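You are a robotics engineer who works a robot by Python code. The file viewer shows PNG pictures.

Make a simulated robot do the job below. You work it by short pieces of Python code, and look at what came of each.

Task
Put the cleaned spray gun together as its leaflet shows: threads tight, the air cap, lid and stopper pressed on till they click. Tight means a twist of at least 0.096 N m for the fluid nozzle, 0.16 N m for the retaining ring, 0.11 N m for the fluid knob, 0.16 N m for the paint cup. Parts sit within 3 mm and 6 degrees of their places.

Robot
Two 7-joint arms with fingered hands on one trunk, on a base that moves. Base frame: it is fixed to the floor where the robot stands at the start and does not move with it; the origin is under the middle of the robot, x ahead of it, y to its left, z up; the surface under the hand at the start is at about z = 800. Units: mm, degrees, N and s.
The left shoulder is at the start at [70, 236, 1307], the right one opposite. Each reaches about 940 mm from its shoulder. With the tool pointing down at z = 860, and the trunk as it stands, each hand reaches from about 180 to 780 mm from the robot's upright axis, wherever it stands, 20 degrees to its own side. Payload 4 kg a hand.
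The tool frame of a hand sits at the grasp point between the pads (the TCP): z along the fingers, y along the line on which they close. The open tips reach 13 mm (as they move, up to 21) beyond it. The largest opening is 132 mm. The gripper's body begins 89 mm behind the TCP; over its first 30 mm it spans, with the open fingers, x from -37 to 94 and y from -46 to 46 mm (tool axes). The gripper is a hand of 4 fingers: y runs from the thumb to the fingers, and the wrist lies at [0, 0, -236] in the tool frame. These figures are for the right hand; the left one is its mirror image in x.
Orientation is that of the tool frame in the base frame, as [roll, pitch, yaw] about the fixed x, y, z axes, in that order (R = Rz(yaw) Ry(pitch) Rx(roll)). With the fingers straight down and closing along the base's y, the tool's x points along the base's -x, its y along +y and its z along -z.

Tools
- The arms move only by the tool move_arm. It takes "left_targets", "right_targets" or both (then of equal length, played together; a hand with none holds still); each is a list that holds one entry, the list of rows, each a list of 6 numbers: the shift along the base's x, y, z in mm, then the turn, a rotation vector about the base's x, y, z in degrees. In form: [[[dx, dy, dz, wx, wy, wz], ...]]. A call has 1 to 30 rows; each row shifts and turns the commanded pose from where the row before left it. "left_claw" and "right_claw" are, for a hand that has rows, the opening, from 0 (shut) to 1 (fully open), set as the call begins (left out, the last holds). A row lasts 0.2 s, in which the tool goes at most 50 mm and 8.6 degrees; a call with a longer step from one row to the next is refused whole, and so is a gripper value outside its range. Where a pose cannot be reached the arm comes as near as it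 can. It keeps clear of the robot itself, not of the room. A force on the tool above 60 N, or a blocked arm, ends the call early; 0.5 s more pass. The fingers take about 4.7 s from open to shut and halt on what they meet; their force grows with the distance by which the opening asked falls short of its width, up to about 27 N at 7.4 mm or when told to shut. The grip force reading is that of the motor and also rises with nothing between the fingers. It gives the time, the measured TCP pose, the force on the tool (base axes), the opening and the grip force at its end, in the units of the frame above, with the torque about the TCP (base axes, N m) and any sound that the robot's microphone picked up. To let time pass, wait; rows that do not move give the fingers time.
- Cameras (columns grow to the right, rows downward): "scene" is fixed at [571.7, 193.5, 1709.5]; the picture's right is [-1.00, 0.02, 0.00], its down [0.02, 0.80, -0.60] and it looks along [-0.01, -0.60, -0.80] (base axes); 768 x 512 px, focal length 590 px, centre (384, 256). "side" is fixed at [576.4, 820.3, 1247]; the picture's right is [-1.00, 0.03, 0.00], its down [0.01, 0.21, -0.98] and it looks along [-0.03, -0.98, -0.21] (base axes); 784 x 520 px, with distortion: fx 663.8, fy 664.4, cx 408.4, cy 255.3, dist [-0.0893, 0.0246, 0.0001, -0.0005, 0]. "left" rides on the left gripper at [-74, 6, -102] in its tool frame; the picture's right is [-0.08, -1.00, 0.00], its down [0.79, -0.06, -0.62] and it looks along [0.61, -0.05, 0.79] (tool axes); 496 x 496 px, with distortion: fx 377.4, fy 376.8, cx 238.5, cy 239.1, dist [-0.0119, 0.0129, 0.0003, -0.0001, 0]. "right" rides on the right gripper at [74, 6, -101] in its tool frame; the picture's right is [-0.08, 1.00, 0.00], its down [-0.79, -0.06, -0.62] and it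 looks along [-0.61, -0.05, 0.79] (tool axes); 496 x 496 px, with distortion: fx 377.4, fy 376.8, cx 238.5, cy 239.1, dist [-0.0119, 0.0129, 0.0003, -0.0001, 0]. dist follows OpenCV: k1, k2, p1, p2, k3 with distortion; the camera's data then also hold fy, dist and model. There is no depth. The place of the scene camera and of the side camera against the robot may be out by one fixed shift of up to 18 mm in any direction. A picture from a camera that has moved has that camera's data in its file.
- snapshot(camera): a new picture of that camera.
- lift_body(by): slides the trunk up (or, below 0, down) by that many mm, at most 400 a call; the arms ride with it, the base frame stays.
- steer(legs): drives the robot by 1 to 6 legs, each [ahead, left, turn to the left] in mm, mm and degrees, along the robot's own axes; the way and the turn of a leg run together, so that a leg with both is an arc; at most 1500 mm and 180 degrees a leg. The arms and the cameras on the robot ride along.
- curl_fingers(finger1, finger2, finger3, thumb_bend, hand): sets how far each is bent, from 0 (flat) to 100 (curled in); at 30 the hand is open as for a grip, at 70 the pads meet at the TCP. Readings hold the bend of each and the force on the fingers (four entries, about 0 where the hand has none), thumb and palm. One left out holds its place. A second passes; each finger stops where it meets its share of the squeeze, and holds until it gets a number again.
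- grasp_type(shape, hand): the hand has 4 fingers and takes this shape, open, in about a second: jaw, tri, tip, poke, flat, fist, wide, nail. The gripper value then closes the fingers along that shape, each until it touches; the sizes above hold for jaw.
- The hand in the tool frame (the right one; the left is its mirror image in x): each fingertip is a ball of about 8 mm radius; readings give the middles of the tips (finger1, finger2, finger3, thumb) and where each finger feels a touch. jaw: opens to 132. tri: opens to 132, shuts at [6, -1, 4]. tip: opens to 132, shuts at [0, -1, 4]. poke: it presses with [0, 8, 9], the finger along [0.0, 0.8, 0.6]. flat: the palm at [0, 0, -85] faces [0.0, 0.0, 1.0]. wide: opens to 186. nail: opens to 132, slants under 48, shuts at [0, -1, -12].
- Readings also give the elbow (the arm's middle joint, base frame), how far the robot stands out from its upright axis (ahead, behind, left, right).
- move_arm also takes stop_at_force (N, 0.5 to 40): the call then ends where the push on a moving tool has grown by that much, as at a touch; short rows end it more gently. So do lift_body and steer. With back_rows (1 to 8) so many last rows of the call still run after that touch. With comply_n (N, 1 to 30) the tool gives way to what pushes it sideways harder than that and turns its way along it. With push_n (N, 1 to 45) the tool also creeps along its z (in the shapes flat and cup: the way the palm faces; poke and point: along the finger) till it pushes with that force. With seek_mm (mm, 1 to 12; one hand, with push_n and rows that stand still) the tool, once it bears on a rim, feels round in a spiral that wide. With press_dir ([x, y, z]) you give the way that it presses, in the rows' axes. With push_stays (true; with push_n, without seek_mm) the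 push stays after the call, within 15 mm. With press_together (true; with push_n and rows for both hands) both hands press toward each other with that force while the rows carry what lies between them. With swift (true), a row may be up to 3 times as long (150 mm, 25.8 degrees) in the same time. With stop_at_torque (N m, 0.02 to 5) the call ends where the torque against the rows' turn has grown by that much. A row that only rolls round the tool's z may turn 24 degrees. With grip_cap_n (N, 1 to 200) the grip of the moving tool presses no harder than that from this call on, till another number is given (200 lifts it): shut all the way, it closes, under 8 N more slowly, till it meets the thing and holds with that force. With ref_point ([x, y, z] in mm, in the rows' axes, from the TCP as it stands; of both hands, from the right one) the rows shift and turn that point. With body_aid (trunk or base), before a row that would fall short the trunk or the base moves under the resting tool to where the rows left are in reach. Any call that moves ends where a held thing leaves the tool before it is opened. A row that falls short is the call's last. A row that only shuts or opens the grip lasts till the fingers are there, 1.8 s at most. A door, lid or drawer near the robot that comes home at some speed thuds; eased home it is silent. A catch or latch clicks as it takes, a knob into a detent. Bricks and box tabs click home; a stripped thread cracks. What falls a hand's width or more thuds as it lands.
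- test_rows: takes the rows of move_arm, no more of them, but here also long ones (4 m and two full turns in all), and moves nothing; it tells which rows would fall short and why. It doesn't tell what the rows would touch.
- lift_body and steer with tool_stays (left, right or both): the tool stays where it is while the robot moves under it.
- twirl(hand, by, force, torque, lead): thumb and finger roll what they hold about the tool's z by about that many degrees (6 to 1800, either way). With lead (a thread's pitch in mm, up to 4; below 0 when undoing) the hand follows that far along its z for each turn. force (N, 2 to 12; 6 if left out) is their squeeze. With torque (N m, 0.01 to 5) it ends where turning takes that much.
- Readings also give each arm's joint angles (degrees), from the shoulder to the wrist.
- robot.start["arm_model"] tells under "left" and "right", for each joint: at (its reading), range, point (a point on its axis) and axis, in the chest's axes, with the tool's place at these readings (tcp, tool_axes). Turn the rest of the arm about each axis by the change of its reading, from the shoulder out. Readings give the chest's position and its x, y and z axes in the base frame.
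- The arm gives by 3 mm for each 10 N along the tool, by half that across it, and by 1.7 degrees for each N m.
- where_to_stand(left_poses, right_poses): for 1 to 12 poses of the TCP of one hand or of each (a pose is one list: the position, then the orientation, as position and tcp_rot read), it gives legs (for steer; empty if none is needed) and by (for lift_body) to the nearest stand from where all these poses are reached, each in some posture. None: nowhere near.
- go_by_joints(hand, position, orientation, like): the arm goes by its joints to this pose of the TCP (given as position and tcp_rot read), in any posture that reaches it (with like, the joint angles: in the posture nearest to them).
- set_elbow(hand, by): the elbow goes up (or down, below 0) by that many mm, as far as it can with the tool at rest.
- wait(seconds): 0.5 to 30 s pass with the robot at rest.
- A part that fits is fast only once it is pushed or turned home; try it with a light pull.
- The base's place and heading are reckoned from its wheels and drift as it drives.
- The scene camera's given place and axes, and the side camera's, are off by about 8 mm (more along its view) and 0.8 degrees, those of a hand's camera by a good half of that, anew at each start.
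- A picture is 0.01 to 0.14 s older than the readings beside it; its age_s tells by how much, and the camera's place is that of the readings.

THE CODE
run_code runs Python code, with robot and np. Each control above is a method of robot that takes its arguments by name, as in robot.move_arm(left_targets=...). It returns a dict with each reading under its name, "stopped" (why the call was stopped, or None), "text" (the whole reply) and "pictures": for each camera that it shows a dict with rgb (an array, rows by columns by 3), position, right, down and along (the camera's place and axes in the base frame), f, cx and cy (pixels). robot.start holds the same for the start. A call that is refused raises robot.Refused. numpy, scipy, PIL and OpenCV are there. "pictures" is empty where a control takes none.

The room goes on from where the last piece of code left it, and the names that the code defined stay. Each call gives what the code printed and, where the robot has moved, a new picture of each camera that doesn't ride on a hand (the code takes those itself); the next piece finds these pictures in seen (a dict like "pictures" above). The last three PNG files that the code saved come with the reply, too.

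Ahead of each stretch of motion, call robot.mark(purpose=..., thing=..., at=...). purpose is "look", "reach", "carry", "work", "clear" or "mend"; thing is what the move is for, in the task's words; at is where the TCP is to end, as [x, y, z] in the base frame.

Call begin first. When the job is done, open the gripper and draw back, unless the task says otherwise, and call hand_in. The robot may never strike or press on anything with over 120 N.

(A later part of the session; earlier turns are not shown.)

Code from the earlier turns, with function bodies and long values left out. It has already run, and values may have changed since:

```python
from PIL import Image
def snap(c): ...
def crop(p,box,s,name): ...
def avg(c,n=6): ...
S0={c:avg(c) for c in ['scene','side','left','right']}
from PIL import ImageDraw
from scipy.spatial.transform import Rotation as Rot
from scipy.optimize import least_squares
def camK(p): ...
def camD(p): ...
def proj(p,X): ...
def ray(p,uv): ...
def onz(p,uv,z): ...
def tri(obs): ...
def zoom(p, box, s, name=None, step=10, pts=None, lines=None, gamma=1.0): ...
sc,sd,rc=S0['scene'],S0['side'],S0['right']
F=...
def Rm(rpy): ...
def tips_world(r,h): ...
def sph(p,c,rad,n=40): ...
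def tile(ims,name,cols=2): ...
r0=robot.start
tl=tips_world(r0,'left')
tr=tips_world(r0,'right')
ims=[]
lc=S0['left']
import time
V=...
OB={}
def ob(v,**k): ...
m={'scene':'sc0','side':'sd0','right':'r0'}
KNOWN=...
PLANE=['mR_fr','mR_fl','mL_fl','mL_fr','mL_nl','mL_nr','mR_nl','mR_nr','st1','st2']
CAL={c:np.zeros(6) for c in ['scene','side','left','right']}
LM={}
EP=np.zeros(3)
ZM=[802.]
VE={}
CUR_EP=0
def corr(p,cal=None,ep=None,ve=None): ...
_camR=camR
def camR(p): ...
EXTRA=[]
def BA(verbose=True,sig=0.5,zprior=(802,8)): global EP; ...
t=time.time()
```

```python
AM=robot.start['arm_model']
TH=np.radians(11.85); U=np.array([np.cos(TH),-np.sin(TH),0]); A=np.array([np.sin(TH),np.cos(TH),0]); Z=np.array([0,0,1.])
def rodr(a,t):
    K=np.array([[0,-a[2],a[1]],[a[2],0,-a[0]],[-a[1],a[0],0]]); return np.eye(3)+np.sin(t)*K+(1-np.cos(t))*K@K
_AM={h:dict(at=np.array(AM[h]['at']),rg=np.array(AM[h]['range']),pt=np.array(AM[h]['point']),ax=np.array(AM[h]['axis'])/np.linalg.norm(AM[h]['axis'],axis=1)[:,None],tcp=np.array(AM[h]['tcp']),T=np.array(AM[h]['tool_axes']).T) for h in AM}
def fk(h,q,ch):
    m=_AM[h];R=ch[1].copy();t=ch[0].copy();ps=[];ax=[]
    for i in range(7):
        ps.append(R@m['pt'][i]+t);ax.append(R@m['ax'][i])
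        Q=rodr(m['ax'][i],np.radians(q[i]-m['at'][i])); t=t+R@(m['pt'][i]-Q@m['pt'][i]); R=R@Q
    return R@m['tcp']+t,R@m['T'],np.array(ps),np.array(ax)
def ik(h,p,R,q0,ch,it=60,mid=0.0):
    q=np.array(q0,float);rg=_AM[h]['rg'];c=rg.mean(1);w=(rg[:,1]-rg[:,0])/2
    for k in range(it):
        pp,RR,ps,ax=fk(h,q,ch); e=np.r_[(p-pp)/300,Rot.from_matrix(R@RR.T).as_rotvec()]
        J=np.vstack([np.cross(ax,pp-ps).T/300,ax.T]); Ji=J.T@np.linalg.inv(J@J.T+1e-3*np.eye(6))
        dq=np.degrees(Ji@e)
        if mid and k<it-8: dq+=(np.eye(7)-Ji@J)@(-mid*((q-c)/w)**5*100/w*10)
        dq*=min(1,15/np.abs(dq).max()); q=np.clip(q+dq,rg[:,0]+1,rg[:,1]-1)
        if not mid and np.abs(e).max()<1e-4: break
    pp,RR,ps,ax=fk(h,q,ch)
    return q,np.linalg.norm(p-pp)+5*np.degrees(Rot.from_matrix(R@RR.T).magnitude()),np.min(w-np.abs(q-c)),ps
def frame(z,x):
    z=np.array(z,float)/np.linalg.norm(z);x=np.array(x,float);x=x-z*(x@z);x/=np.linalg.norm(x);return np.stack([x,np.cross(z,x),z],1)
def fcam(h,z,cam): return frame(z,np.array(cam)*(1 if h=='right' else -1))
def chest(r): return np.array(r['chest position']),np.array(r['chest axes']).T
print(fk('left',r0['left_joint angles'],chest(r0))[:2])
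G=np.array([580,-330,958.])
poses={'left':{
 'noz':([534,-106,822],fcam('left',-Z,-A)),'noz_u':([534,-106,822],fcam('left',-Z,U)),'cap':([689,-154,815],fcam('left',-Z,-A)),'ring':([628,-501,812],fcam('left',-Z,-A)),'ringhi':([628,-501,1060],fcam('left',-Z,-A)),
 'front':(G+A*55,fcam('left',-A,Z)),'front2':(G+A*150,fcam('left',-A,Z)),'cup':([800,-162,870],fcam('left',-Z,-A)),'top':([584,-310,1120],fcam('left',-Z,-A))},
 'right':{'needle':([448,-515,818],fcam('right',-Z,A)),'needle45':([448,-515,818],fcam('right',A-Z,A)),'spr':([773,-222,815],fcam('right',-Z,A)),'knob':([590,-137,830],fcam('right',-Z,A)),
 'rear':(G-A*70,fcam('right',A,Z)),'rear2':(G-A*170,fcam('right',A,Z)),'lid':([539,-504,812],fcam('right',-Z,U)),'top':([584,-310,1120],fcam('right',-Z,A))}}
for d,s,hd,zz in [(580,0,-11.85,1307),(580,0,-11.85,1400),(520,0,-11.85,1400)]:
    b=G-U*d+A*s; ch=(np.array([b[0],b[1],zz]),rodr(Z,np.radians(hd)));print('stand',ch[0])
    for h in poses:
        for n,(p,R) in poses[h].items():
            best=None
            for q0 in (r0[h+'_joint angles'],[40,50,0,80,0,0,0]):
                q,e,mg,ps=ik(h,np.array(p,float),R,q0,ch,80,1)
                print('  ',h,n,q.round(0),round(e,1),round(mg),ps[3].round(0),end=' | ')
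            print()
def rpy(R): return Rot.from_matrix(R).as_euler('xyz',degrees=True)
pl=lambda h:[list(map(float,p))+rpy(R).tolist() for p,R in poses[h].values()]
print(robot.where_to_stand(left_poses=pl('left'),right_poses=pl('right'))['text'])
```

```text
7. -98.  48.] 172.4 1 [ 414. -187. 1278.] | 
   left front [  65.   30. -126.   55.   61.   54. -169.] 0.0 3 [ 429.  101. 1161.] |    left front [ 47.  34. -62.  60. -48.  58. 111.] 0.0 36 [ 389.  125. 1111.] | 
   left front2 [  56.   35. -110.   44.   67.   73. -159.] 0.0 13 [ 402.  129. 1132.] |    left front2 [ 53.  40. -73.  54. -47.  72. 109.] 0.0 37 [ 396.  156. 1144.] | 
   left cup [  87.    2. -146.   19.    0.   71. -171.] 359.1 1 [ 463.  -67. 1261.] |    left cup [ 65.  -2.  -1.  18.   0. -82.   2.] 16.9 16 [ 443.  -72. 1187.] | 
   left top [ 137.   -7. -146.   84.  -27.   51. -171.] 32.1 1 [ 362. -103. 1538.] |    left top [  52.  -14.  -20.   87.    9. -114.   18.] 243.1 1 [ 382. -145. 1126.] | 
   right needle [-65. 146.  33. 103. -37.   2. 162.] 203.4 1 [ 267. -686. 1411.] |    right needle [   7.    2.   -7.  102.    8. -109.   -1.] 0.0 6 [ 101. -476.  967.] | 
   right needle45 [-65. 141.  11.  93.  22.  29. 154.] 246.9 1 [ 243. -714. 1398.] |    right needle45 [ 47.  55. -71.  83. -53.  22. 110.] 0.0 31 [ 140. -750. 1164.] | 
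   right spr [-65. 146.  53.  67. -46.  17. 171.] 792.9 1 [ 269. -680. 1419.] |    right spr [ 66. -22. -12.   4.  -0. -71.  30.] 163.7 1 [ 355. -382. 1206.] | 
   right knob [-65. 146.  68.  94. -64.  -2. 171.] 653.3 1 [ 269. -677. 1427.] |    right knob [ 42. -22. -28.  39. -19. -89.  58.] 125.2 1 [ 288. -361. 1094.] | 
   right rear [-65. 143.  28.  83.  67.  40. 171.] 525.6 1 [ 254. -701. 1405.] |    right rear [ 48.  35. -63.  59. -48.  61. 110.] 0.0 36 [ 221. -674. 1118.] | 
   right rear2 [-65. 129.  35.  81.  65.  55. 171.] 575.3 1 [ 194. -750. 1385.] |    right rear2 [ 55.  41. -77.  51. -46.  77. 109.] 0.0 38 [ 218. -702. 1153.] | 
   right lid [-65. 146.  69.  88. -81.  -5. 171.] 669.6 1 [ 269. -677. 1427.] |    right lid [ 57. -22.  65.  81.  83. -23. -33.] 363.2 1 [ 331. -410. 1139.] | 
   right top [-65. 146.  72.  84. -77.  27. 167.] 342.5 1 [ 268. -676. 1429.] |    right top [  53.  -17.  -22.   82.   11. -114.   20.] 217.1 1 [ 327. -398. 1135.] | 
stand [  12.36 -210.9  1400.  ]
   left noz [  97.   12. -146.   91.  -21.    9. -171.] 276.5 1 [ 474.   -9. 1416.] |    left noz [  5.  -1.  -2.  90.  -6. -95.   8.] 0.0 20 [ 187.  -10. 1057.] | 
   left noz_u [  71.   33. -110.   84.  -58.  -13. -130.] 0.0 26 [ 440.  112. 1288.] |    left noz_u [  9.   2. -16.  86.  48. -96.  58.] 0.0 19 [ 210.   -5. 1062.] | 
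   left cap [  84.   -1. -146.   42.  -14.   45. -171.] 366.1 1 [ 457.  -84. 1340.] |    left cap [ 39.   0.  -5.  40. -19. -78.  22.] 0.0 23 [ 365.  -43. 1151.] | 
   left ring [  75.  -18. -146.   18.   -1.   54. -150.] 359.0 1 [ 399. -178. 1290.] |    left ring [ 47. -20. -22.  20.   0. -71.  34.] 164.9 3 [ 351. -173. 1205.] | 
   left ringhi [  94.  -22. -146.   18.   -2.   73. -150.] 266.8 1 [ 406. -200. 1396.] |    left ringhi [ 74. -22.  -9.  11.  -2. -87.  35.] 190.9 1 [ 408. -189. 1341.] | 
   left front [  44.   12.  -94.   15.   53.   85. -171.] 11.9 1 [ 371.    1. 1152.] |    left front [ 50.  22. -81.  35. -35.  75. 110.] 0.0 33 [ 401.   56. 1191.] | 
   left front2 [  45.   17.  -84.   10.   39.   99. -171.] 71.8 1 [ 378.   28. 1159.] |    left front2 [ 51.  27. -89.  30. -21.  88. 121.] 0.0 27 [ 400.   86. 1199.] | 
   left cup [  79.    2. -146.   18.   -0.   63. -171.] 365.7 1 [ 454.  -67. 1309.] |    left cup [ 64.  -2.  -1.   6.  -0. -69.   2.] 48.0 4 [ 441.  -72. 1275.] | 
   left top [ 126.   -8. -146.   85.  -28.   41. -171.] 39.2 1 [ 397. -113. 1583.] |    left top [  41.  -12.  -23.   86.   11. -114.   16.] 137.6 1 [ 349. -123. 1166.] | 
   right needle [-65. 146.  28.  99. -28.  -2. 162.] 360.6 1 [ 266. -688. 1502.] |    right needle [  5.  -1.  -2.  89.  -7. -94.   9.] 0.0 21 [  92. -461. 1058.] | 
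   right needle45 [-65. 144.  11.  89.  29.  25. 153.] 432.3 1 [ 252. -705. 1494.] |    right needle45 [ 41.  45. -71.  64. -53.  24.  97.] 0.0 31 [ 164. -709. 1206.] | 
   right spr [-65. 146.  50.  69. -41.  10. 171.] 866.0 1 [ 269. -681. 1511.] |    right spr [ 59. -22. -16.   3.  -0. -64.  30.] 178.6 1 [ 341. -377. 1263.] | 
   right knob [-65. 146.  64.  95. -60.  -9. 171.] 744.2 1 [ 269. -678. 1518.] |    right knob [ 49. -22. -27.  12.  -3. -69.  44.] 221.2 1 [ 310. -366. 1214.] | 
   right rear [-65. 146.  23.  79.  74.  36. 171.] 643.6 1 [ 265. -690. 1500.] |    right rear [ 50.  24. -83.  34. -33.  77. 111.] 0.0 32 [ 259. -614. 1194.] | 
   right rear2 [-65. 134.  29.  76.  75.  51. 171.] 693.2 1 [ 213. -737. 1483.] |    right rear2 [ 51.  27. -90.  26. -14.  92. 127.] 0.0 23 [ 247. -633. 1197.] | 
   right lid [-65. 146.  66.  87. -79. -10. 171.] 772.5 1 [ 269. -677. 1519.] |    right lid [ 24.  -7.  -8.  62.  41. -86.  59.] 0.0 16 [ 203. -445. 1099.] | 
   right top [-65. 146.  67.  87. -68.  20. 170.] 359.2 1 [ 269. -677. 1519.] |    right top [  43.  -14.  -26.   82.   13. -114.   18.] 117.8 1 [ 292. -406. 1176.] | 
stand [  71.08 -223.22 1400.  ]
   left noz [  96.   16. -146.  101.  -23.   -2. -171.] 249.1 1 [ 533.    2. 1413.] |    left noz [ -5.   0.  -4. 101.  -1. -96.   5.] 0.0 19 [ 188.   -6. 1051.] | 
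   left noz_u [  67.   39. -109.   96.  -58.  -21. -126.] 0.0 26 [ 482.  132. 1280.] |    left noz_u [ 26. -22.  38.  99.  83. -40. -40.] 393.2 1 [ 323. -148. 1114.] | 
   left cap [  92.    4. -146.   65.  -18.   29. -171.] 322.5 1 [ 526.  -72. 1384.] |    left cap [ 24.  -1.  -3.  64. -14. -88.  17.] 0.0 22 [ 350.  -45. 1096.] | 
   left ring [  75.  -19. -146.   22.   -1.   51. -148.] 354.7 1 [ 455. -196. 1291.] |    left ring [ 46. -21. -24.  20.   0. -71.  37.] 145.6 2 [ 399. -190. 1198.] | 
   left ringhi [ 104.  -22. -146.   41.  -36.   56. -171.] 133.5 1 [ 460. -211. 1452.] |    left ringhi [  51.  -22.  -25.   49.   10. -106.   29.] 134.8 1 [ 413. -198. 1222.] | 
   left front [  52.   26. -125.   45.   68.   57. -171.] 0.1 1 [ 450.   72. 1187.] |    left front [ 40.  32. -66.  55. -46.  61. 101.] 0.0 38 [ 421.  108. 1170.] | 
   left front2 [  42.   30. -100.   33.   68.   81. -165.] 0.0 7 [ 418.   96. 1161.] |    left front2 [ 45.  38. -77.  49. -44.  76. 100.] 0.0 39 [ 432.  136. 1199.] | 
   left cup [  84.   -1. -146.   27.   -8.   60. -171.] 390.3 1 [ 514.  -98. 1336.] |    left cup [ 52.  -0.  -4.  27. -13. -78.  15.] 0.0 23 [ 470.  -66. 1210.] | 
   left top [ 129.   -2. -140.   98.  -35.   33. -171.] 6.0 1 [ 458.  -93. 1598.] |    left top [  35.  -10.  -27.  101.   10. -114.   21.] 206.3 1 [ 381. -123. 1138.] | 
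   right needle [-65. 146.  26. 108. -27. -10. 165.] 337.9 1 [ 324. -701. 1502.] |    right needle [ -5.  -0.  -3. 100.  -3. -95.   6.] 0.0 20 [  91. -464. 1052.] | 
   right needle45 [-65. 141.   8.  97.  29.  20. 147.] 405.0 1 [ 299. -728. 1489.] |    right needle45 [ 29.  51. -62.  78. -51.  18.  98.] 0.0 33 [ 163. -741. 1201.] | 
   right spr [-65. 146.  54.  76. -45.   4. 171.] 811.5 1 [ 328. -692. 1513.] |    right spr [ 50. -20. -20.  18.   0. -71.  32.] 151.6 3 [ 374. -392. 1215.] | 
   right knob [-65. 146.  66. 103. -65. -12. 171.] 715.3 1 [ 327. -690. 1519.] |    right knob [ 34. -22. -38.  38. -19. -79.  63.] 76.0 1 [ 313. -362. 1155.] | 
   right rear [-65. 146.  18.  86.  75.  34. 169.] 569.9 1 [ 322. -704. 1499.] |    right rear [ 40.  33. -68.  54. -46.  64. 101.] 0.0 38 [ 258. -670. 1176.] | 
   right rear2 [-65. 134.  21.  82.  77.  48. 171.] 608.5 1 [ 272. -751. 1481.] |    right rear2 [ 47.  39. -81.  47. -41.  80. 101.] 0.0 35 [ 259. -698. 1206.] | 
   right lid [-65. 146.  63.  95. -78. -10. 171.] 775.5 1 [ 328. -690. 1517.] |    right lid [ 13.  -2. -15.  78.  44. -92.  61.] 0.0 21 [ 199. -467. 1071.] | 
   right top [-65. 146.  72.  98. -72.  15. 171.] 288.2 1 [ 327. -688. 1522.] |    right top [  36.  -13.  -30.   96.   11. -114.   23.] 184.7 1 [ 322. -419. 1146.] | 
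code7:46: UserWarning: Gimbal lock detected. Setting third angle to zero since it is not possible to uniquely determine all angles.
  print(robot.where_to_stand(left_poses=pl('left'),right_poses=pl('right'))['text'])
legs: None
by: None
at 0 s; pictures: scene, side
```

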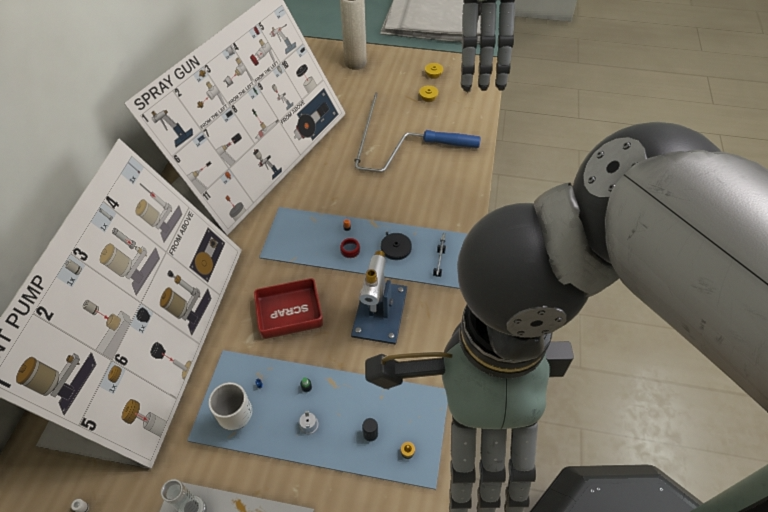

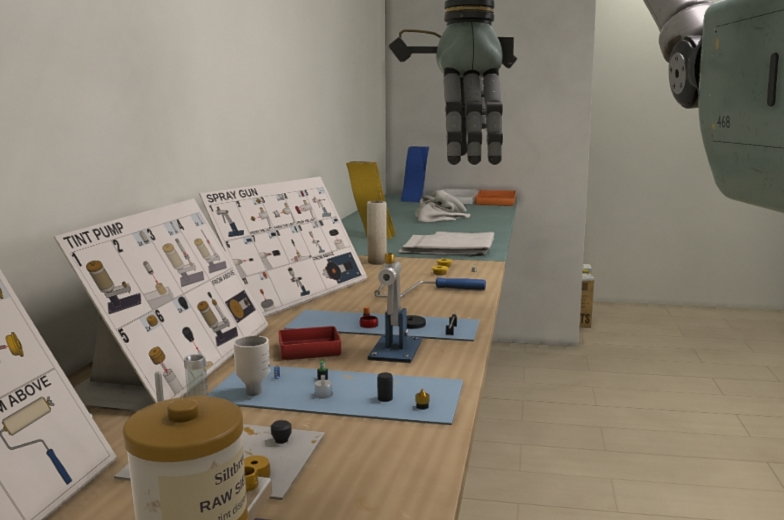

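```python
import warnings; warnings.filterwarnings('ignore')
def B(p): p=np.array(p)-G; return np.array([p@U,p@A,p[2]+G[2]])
def W(u,a,z): p=G+u*U+a*A; p[2]=z; return p
def stand(d,s,ph,zz=1307):
    b=G-U*d+A*s; return (np.array([b[0],b[1],zz]),rodr(Z,np.radians(ph)-TH))
def best(h,p,R,ch):
    out=[]
    for q0 in ([100,20,-115,80,-50,40,60],[50,35,-70,60,-45,60,30],[110,10,-130,60,-30,60,-60]):
        q,e,mg,ps=ik(h,np.array(p,float),R,q0,ch,50,1); out.append((e>1,-mg,q,e,ps[3]))
    out.sort(key=lambda t:t[:2]); o=out[0]; return f"{o[2].round(0)} e{o[3]:.0f} m{-o[1]:.0f} el{B(o[4]).round(0)}"
PL={'noz':([534,-106,822],-Z,-U),'cap':([689,-154,815],-Z,-U),'ring':([628,-501,812],-Z,-U),'ringhi':([628,-501,1050],-Z,-U),'front':(G+A*55,-A,-U),'frontup':(G+A*55,-A,Z),'front2':(G+A*130,-A,-U)}
PR={'needle':([448,-515,818],-Z,-U),'spr':([773,-222,815],-Z,-U),'knob':([590,-137,830],-Z,-U),'cup':([800,-162,870],-Z,-U),'cuphi':([760,-200,1090],-Z,-U),'rear':(G-A*70,A,-U),'rear2':(G-A*170,A,-U),'lid':([539,-504,812],-Z,-U),'top':([584,-310,1120],-Z,-U)}
for st in [(510,-20,-20,1307),(510,0,-28,1307),(500,-50,-12,1307)]:
    ch=stand(*st);print(st)
    for n,(p,z,c) in PL.items(): print('  ',n,best('left',p,fcam('left',z,c),ch))
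for st in [(500,50,35,1307),(500,10,45,1307)]:
    ch=stand(*st);print(st)
    for n,(p,z,c) in PR.items(): print('  ',n,best('right',p,fcam('right',z,c),ch))
# base outline from left camera
for uv in [(192,63),(266,66),(312,135),(138,122)]: print(onz(corr(V['l0']),uv,200),onz(corr(V['l0']),uv,300))
```

```text
(510, -20, -20, 1307)
   noz [  68.   76. -103.  124.  -63.  -23.   63.] e0 m20 el[-158.  456. 1259.]
   cap [  78.   61. -107.   93.  -63.   -7.   52.] e0 m21 el[ -89.  387. 1259.]
   ring [  81.    6. -114.   55.  -65.    6.   73.] e0 m19 el[ -43.   69. 1242.]
   ringhi [ 115.    8. -125.   76.  -65.   31.   88.] e0 m19 el[ -56.   92. 1437.]
   front [ 36.  74. -89.  95.  27.  54.  61.] e0 m49 el[-185.  461. 1206.]
   frontup [ -9.  54.  -8.  93. -45.  50. 112.] e0 m39 el[-272.  443. 1098.]
   front2 [-12.  72. -26.  91.  -6.  65.  43.] e0 m50 el[-251.  487. 1185.]
(510, 0, -28, 1307)
   noz [ 32.  84. -69. 128. -63. -26.  65.] e0 m16 el[-141.  461. 1259.]
   cap [  74.   71. -104.   99.  -62.   -9.   54.] e0 m22 el[ -72.  398. 1262.]
   ring [  82.   16. -113.   64.  -64.    4.   79.] e0 m20 el[ -11.   81. 1248.]
   ringhi [ 116.   17. -125.   83.  -66.   28.   92.] e0 m18 el[ -27.  102. 1441.]
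   front [  0.  79. -56.  99.  28.  52.  59.] e0 m45 el[-166.  467. 1215.]
   frontup [-25.  50.   9.  97. -46.  49. 111.] e0 m38 el[-270.  447. 1096.]
   front2 [ -2.  82. -61.  92.  47.  60.  71.] e0 m37 el[-169.  474. 1233.]
(500, -50, -12, 1307)
   noz [  74.   70. -107.  121.  -64.  -21.   59.] e0 m20 el[-184.  448. 1256.]
   cap [  81.   52. -109.   89.  -63.   -5.   48.] e0 m21 el[-106.  372. 1258.]
   ring [  80.   -2. -114.   51.  -66.    7.   68.] e0 m18 el[ -62.   60. 1238.]
   ringhi [ 114.    1. -124.   74.  -65.   33.   85.] e0 m19 el[ -74.   83. 1436.]
   front [ 12.  62. -39.  91. -28.  56.  32.] e0 m53 el[-264.  446. 1134.]
   frontup [ 16.  64. -47.  92. -19.  57. 127.] e0 m45 el[-257.  450. 1147.]
   front2 [ 10.  66. -37.  85. -33.  67.  27.] e0 m48 el[-271.  462. 1157.]
(500, 50, 35, 1307)
   needle [  55.  102. -107.  130.  -43.  -23.   51.] e0 m14 el[-147. -410. 1326.]
   spr [  81.   34. -111.   65.  -63.    4.   68.] e0 m21 el[  31.  -70. 1252.]
   knob [  85.   31. -115.  101.  -64.   -9.  104.] e0 m20 el[  31.  -53. 1271.]
   cup [  88.   23. -117.   55.  -66.   14.   71.] e0 m18 el[  22.   -5. 1286.]
   cuphi [ 123.   32. -131.   84.  -71.   30.   82.] e0 m13 el[   1.  -82. 1459.]
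   rear [-34.  83. -41.  92.  63.  57.  76.] e0 m21 el[-126. -392. 1245.]
   rear2 [-55.  70.  -9.  77.  68.  77.  92.] e0 m11 el[-195. -417. 1212.]
   lid [  61.   92. -101.  117.  -53.  -16.   54.] e0 m27 el[-103. -382. 1296.]
   top [ 145.   60. -131.  130.  -81.   25.   98.] e0 m3 el[ -41. -265. 1456.]
(500, 10, 45, 1307)
   needle [  49.  108. -110.  133.  -33.  -26.   54.] e0 m11 el[ -94. -394. 1351.]
   spr [  80.   45. -109.   71.  -63.    2.   73.] e0 m21 el[  55.  -82. 1255.]
   knob [  84.   39. -114.  104.  -64.  -10.  108.] e0 m20 el[  53.  -48. 1268.]
   cup [  89.   35. -116.   62.  -66.   11.   75.] e0 m18 el[  48.  -20. 1289.]
   cuphi [ 126.   42. -133.   88.  -74.   27.   85.] e0 m10 el[  28.  -95. 1453.]
   rear [-40.  84. -49.  93.  81.  48.  79.] e0 m3 el[ -60. -366. 1251.]
   rear2 [ 107.  131. -145.   89.  -25.   79.   22.] e0 m2 el[-236. -442. 1220.]
   lid [  55.  100. -103.  122.  -45.  -17.   59.] e0 m22 el[ -64. -375. 1321.]
   top [ 156.   67. -140.  134.  -83.   25.  103.] e12 m1 el[  -8. -268. 1441.]
[294.51 103.51 200.  ] [318.56  93.71 300.  ]
[302.39 -96.52 200.  ] [325.72 -88.02 300.  ]
[ 118.45 -259.26  200.  ] [ 158.61 -235.87  300.  ]
[118.42 263.   200.  ] [158.58 238.61 300.  ]
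at 0 s; pictures: none, as the robot has not moved
```

```python
LAST=[robot.start]
def show(r,h=None):
    LAST[0]=r
    print('t',r['t'],'stopped:',r['stopped'])
    known=set(robot.start.keys())
    for k in r:
        if k not in known: print('  *',k,':',r[k])
    for hh in ([h] if h else ['left','right']):
        print(' ',hh,'pos',r[hh+'_position'],'B',B(r[hh+'_position']),'rot',r[hh+'_tcp_rot'],'F',r[hh+'_contact_force'],'T',r[hh+'_ft_torque'],'w',r[hh+'_gripper_width'],'ff',r[hh+'_finger_force'],r[hh+'_finger forces'],'q',r[hh+'_joint angles'])
    return r
def leg_to(d,s,ph):
    x,y,hd=LAST[0]['robot x, y, heading']; b=G-U*d+A*s; th=np.radians(ph)-TH-np.radians(hd)
    v=rodr(Z,-(np.radians(hd)+th/2))@np.array([b[0]-x,b[1]-y,0])/np.sinc(th/2/np.pi)
    return [float(v[0]),float(v[1]),float(np.degrees(th))]
leg=leg_to(510,-20,-20);print(leg)
robot.mark(purpose='reach',thing='fluid nozzle',at=[534,-106,822])
r=show(robot.steer(legs=[leg]));print(r['text'])
CUR_EP=1
def view(name,c,n=3):
    p=avg(c,n); p.update(cam=c,ep=CUR_EP); 
    if c in('left','right'): p['tcp']=np.array(LAST[0][c+'_position']); p['Rt']=Rm(LAST[0][c+'_tcp_rot']); p['tips']=np.array(LAST[0][c+'_fingertips'])
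    V[name]=p; return p
tile([zoom(view('l1','left'),(0,0,496,496),1.5,step=50),zoom(view('r1','right'),(0,0,496,496),1.5,step=50)],'a.png')
```

```text
[142.08489723321495, -217.0974637962808, -31.65]
t 2.5 stopped: None
  left pos [483.7, -505.2, 1191.4] B [ -58.27 -191.24 1191.4 ] rot [179.7, -0.2, 148.1] F [-0.1, -0.5, 0.3] T [0.04, -0.01, 0.0] w 131.9 ff 0.0 [0.0, 0.0, 0.1, 0.0, 0.0, 0.0] q [134.9, 6.5, -113.6, 95.7, -67.9, 42.6, -91.9]
  right pos [155.7, -922.6, 1215.8] B [-293.57 -667.1  1215.8 ] rot [179.7, -0.2, 148.0] F [0.1, 0.4, 0.3] T [0.0, -0.01, -0.01] w 131.8 ff 0.1 [0.1, 0.0, 0.1, 0.0, 0.0, 0.1] q [-6.3, 139.4, -5.6, 97.7, -66.7, 46.6, 18.2]
t: 2.5
left_position: [483.7, -505.2, 1191.4]
left_tcp_rot: [179.7, -0.2, 148.1]
left_contact_force: [-0.1, -0.5, 0.3]
left_ft_torque: [0.04, -0.01, 0.0]
left_gripper_width: 131.9
left_finger_force: 0.0
left_shape: jaw
left_bend: [30.0, 30.0, 30.0, 30.0]
left_finger forces: [0.0, 0.0, 0.1, 0.0, 0.0, 0.0]
left_fingertips: [[-23.7, 74.3, 5.2], [-0.3, 73.9, 5.0], [23.4, 74.4, 5.5], [0.0, -76.5, 3.8]]
left_joint angles: [134.9, 6.5, -113.6, 95.7, -67.9, 42.6, -91.9]
left_elbow: [483.7, -200.1, 1544.5]
right_position: [155.7, -922.6, 1215.8]
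right_tcp_rot: [179.7, -0.2, 148.0]
right_contact_force: [0.1, 0.4, 0.3]
right_ft_torque: [0.0, -0.01, -0.01]
right_gripper_width: 131.8
right_finger_force: 0.1
right_shape: jaw
right_bend: [30.0, 30.0, 30.0, 30.0]
right_finger forces: [0.1, 0.0, 0.1, 0.0, 0.0, 0.1]
right_fingertips: [[23.3, 74.1, 5.1], [-0.1, 74.0, 5.0], [-23.2, 74.0, 4.8], [-0.9, -75.0, 3.9]]
right_joint angles: [-6.3, 139.4, -5.6, 97.7, -66.7, 46.6, 18.2]
right_elbow: [-59.4, -697.9, 1562.8]
trunk travel left (down, up): [-786.0, 154.0]
robot x, y, heading: [76.2, -236.9, -32.0]
stands out: [586.0, 288.0, 307.0, 625.0]
chest position: [77.7, -244.1, 1306.9]
chest axes: [[0.8488, -0.5287, -0.0033], [0.5287, 0.8488, 0.0034], [0.001, -0.0046, 1.0]]
at 2 s; pictures: scene, side, a.png
```

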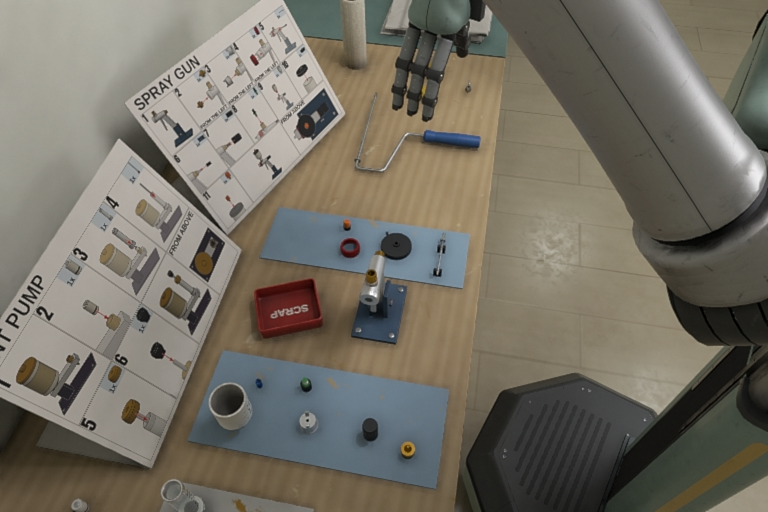

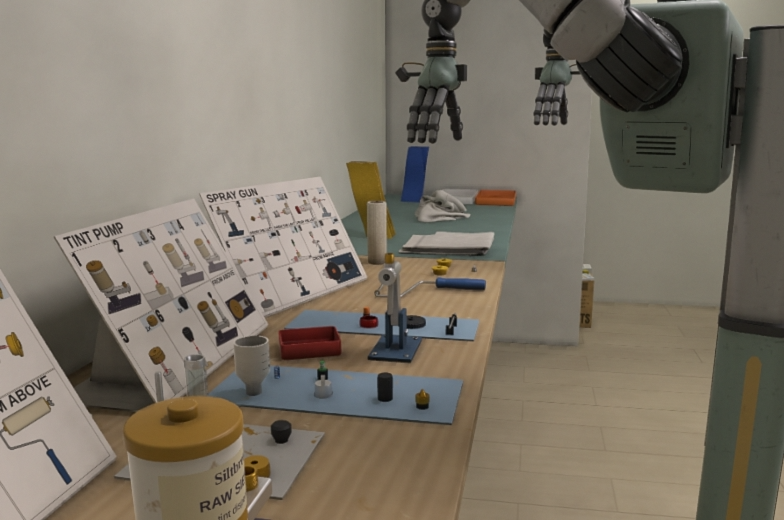

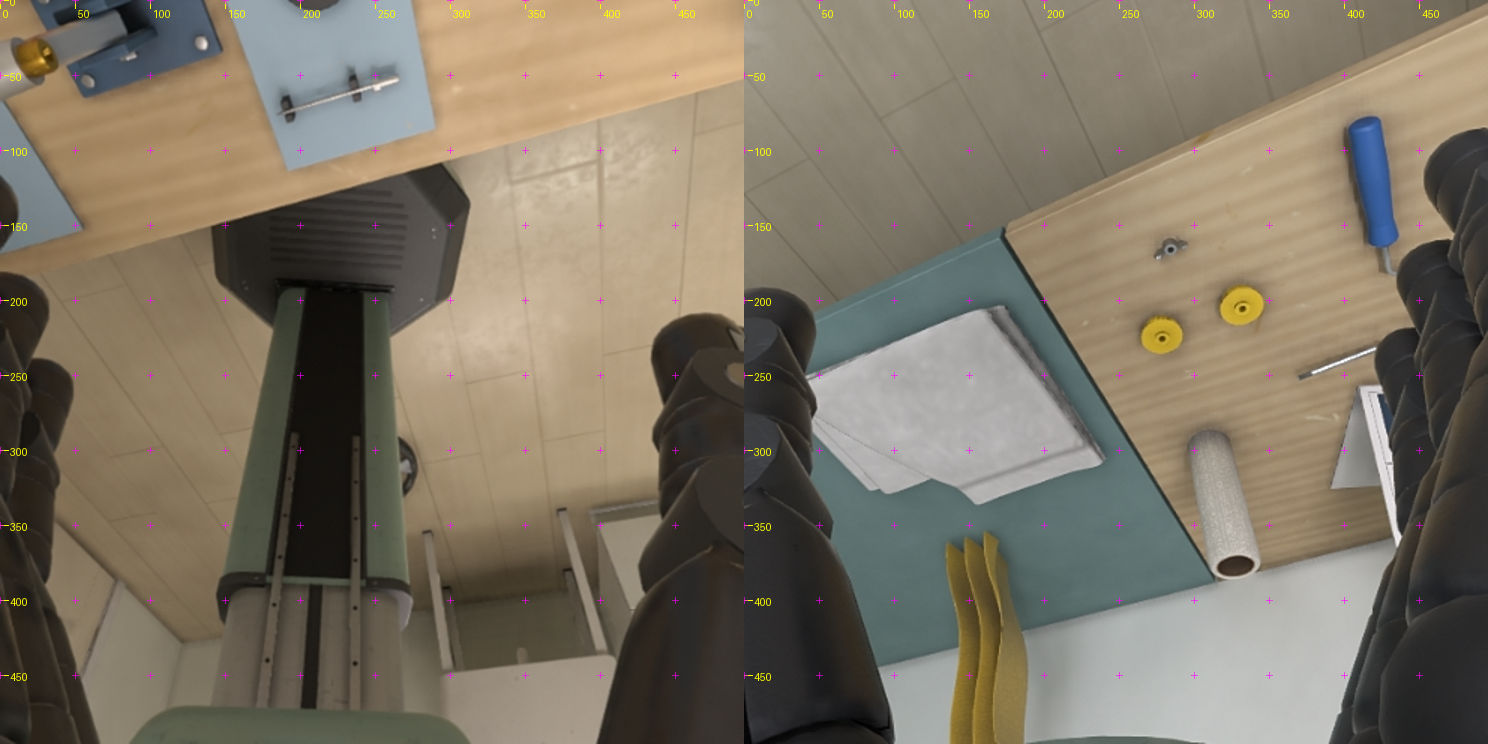

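```python
from scipy.interpolate import PchipInterpolator
def pos(h): return np.array(LAST[0][h+'_position'],float)
def rot(h): return Rm(LAST[0][h+'_tcp_rot'])
def mkrows(h,wps,v=40,w=8.0,nmin=1,ease=True,p0=None,R0=None):
    ps=[pos(h) if p0 is None else p0];Rs=[rot(h) if R0 is None else R0]
    for p,R in wps: ps.append(ps[-1] if p is None else np.array(p,float)); Rs.append(Rs[-1] if R is None else R)
    rv=[Rot.from_matrix(Rs[i+1]@Rs[i].T).as_rotvec() for i in range(len(wps))]
    L=[max(np.linalg.norm(ps[i+1]-ps[i])/v,np.degrees(np.linalg.norm(rv[i]))/w,1e-3) for i in range(len(wps))]
    s=np.r_[0,np.cumsum(L)]
    Mb=np.array([U,A,Z]); fp=PchipInterpolator(s,np.array(ps)@Mb.T)
    def at(t):
        i=min(np.searchsorted(s,t,side='right')-1,len(L)-1); return fp(t)@Mb,Rot.from_rotvec(rv[i]*(t-s[i])/L[i]).as_matrix()@Rs[i]
    n=max(nmin,int(np.ceil(s[-1]+(1 if ease and s[-1]>1 else 0))))
    while True:
        wt=np.ones(n)
        if ease and n>=3: wt[0]=wt[-1]=.5
        ts=np.r_[0,np.cumsum(wt)]/wt.sum()*s[-1]; Q=[at(t) for t in ts]
        rows=[np.r_[Q[i+1][0]-Q[i][0],Rot.from_matrix(Q[i+1][1]@Q[i][1].T).as_rotvec(degrees=True)] for i in range(n)]
        if max(np.linalg.norm(x[:3]) for x in rows)<49.5 and max(np.linalg.norm(x[3:]) for x in rows)<max(8.55,w+.01): break
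        n+=1
    return [x.tolist() for x in rows]
def mv(h,rows,claw=None,still=0,**k):
    a={h+'_targets':[list(rows)+[[0]*6]*still]}
    if claw is not None: a[h+'_claw']=float(claw)
    return show(robot.move_arm(**a,**k),h)
def test(h,rows): 
    t=robot.test_rows(**{h+'_targets':[rows]})['text']; print(len(rows),'rows:',t); return t
def hdg(deg): return np.cos(np.radians(deg))*U+np.sin(np.radians(deg))*A
def full(p,s=2,**k): return zoom(p,(0,0,p['rgb'].shape[1],p['rgb'].shape[0]),s,step=k.pop('step',20),**k)
w1=(W(-75,10,1090),fcam('left',-Z,hdg(130)));w2=(W(-88,170,970),fcam('left',-Z,hdg(165)));w3=(W(-91,210,880),fcam('left',-Z,hdg(180)))
test('left',mkrows('left',[w1,w2,w3]))
```

```text
28 rows: every row is in reach
left fingertips at the last pose, as now bent (base frame): [[496.0, -170.0, 876.0], [518.0, -175.0, 875.0], [541.0, -179.0, 875.0], [549.0, -28.0, 877.0]]
at 2 s; pictures: scene, side
```

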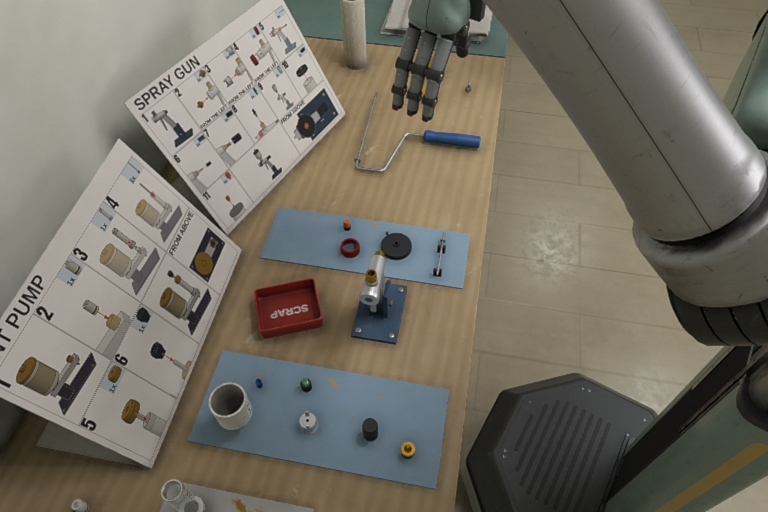

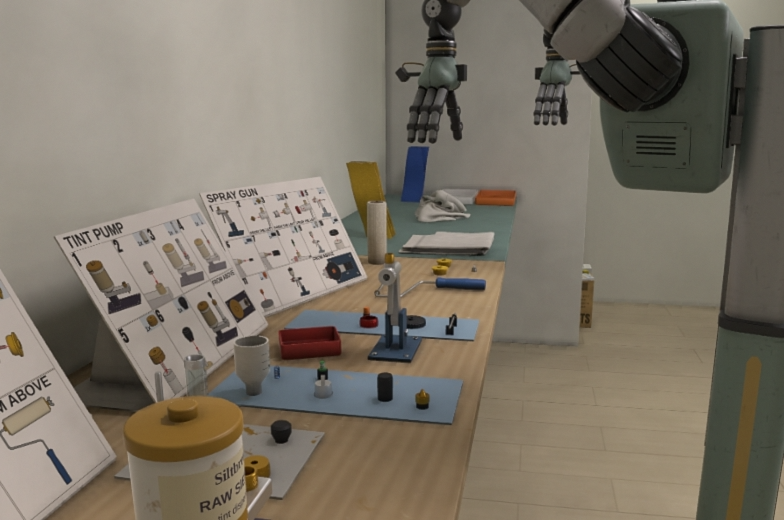

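```python
robot.mark(purpose='reach',thing='fluid nozzle',at=[534,-106,822])
r=show(robot.grasp_type(shape='tip',hand='left'),'left');print(r['left_fingertips'])
r=mv('left',mkrows('left',[w1]),claw=0.8);print(r['left_fingertips'],r['pictures'].keys())
full(view('l2','left'),2.5,name='a.png')
```

```text
t 3.4 stopped: None
  left pos [483.9, -503.5, 1192.8] B [ -58.42 -189.54 1192.8 ] rot [179.9, -0.2, 148.1] F [-0.2, -0.7, -0.4] T [0.03, 0.0, -0.01] w 132.0 ff 0.0 [0.1, 0.1, 0.1, 0.1, 0.1, 0.0] q [134.9, 6.6, -113.6, 95.7, -67.9, 42.6, -91.9]
[[-23.6, 99.8, -9.9], [-0.3, 73.9, 5.0], [23.5, 100.7, -10.8], [0.0, -76.5, 3.8]]
t 8.4 stopped: None
  * left joints allow a turn about the tool's z of : [230.0, -110.0]
  left pos [507.8, -301.4, 1090.2] B [ -76.53   13.16 1090.2 ] rot [180.0, 0.1, -61.8] F [-0.6, -0.5, -0.9] T [0.0, 0.01, 0.01] w 105.1 ff 0.0 [0.0, 0.1, 0.1, 0.0, 0.0, 0.1] q [127.2, 40.9, -114.0, 132.1, -72.5, 21.4, 58.9]
[[-23.5, 96.5, -7.8], [0.2, 60.2, 4.6], [23.6, 97.3, -8.2], [-0.1, -61.5, 3.4]] dict_keys([])
at 8 s; pictures: scene, side, a.png
```

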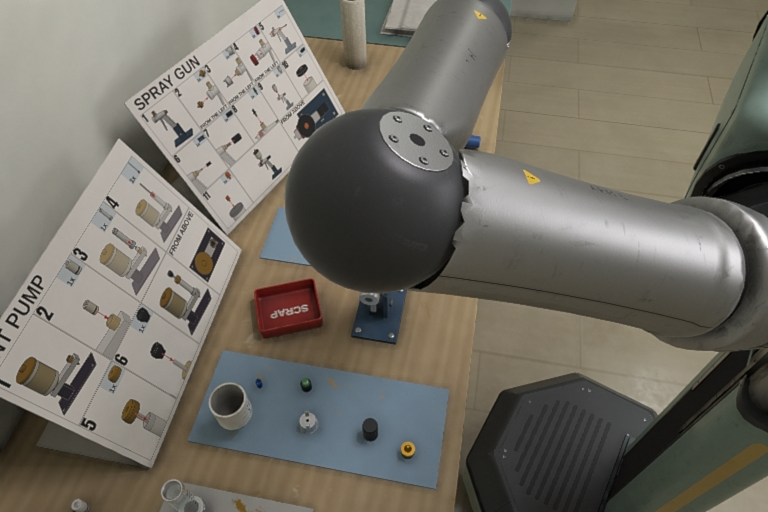

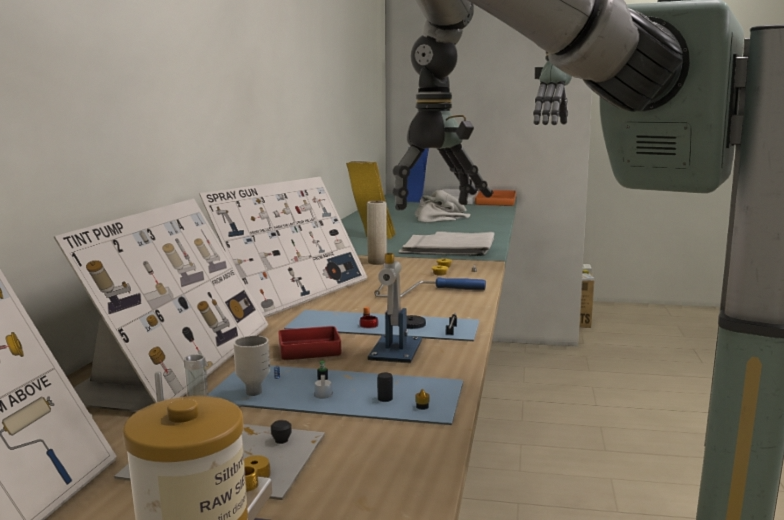

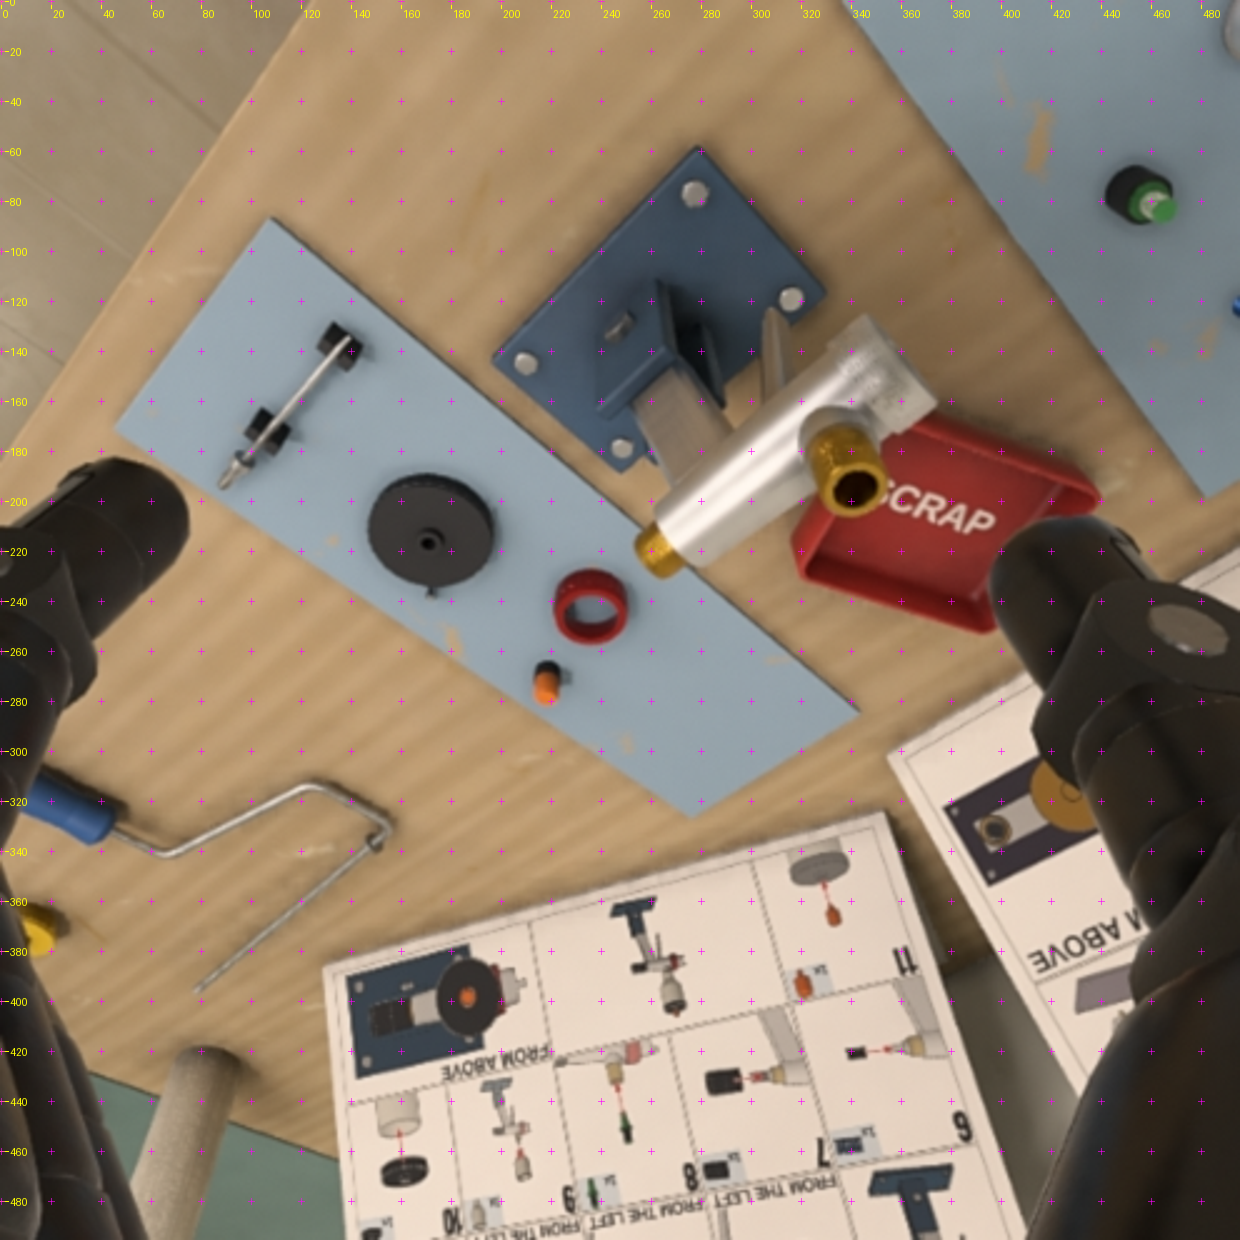

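```python
w2=(W(-105,185,975),fcam('left',-Z,hdg(175)))
r=mv('left',mkrows('left',[w2]),claw=0.55);print(r['left_fingertips'])
full(view('l3','left'),2.5,name='a.png')
```

```text
t 10.4 stopped: None
  * left joints allow a turn about the tool's z of : [250.0, -90.0]
  left pos [514.7, -126.2, 974.2] B [-105.76  186.05  974.2 ] rot [180.0, 0.1, -16.7] F [0.0, 0.0, 0.5] T [0.02, 0.03, 0.01] w 72.1 ff 0.0 [0.0, 0.1, 0.0, 0.0, 0.1, 0.0] q [121.4, 75.7, -129.8, 144.1, -78.5, -3.2, 80.6]
[[-22.7, 102.1, -11.8], [-0.4, 44.0, 5.0], [23.5, 101.6, -12.3], [-0.8, -45.4, 4.3]]
at 10 s; pictures: scene, side, a.png
```

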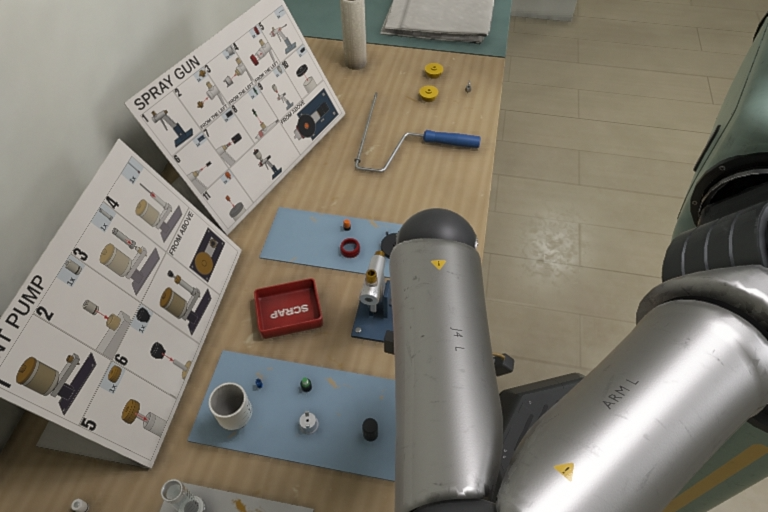

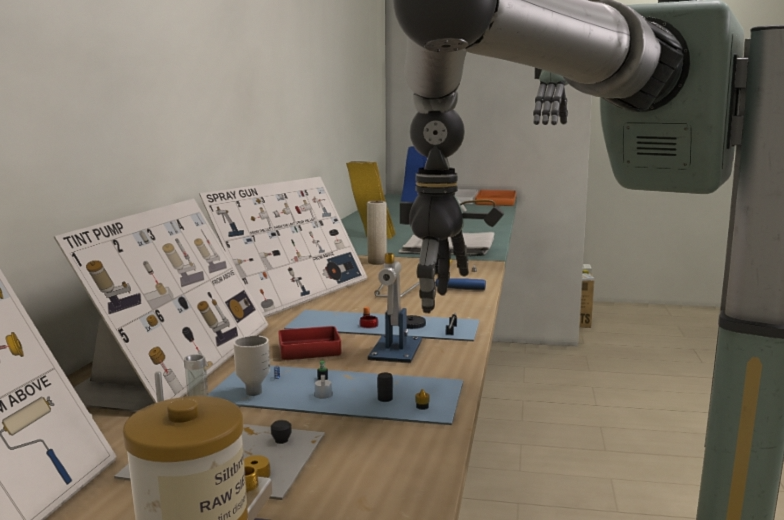

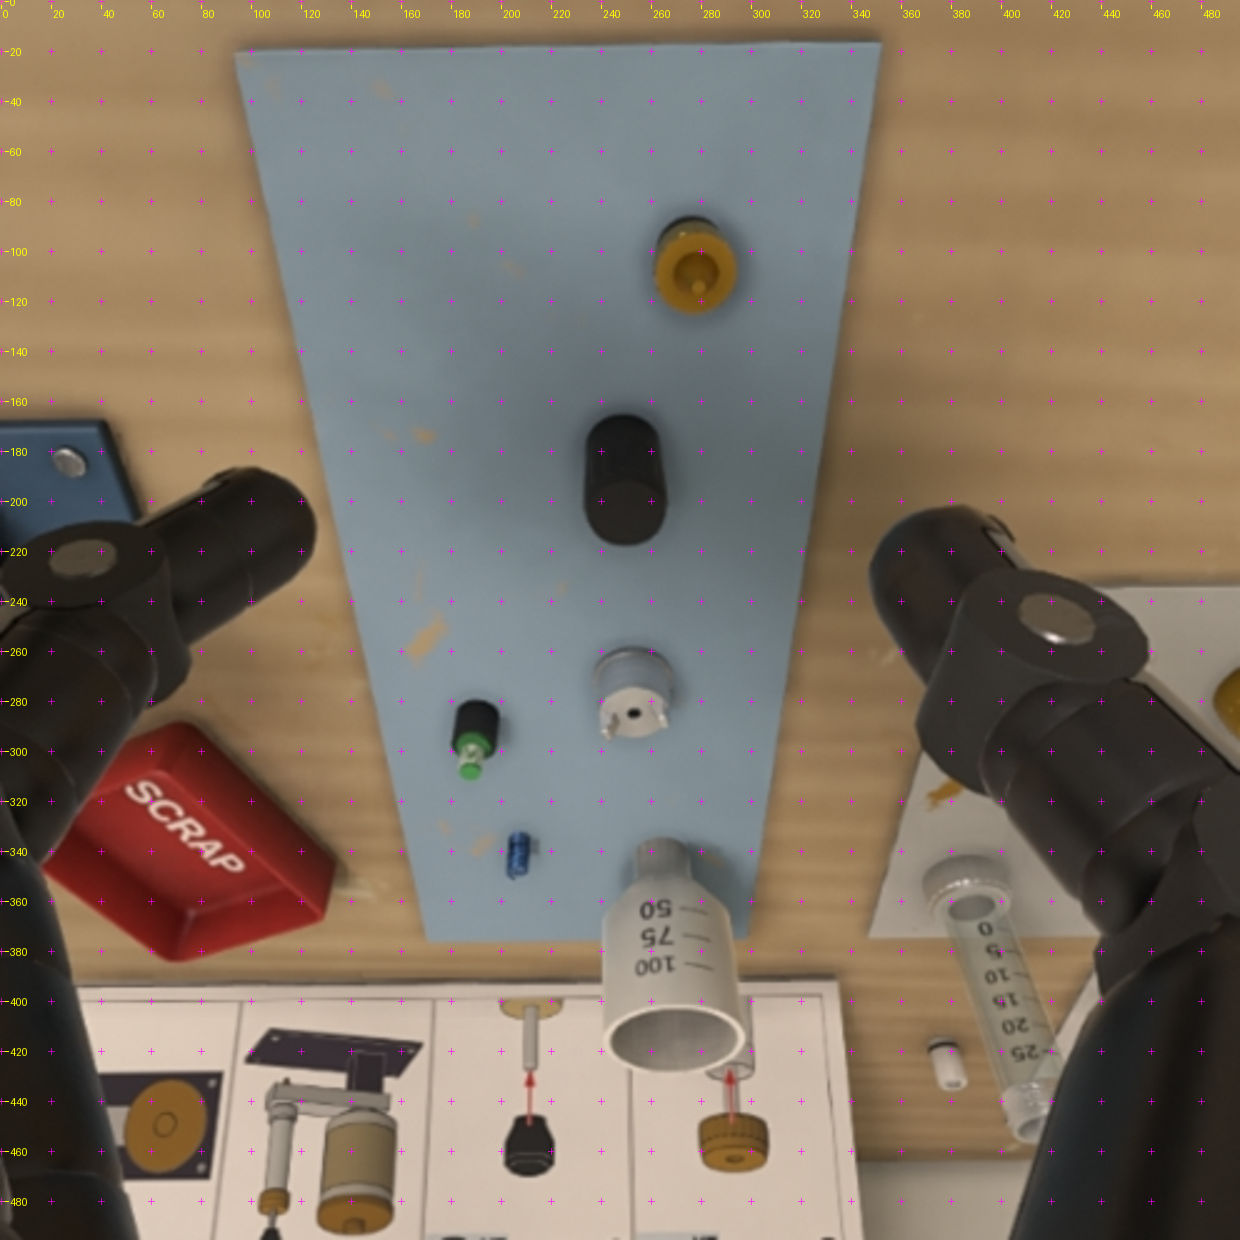

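```python
def CV(v): return corr(V[v],ve=VE.get(v))
def patches(items,name,half=14,s=10,cols=5,gamma=.8):
    ims=[]
    for v,n in items:
        c=proj(CV(v),LM[n])[0] if isinstance(n,str) else np.array(n)
        ci=np.round(c).astype(int)
        im=zoom(V[v],(ci[0]-half,ci[1]-half,ci[0]+half,ci[1]+half),s,step=5 if half<=20 else 10,gamma=gamma)
        ImageDraw.Draw(im).text((60,im.height-14),f'{v} {n}',fill=(0,255,255)); ims.append(im)
    tile(ims,name,cols)
patches([('l2',n) for n in ['pl_FR','pl_FL','pl_BR','bolt_FR','bolt_BR','bolt_FL','ring','stop','lid','ntip','nend','inlet','mR_fr','mR_fl','mL_fr','mR_nl','mR_nr','washer','fil_top','st2']],'a.png')
patches([('l3',n) for n in ['pl_FR','bolt_FR','mL_fr','mL_fl','mL_nl','mL_nr','noz_tip','knob_top','cap_top','fil_top','spr_top','st1']]+[('l1',n) for n in ['pl_FR','pl_BR','bolt_FR','bolt_BR','ntip','nend','mR_nl','mR_nr','mL_nr']],'b.png')
V['sc1']=dict(seen['scene'],cam='scene',ep=1)
tile([zoom(V['l2'],(245,115,385,245),6),zoom(V['l3'],(165,250,305,440),5)],'c.png')
```

```text
at 10 s; pictures: a.png, b.png, c.png
```

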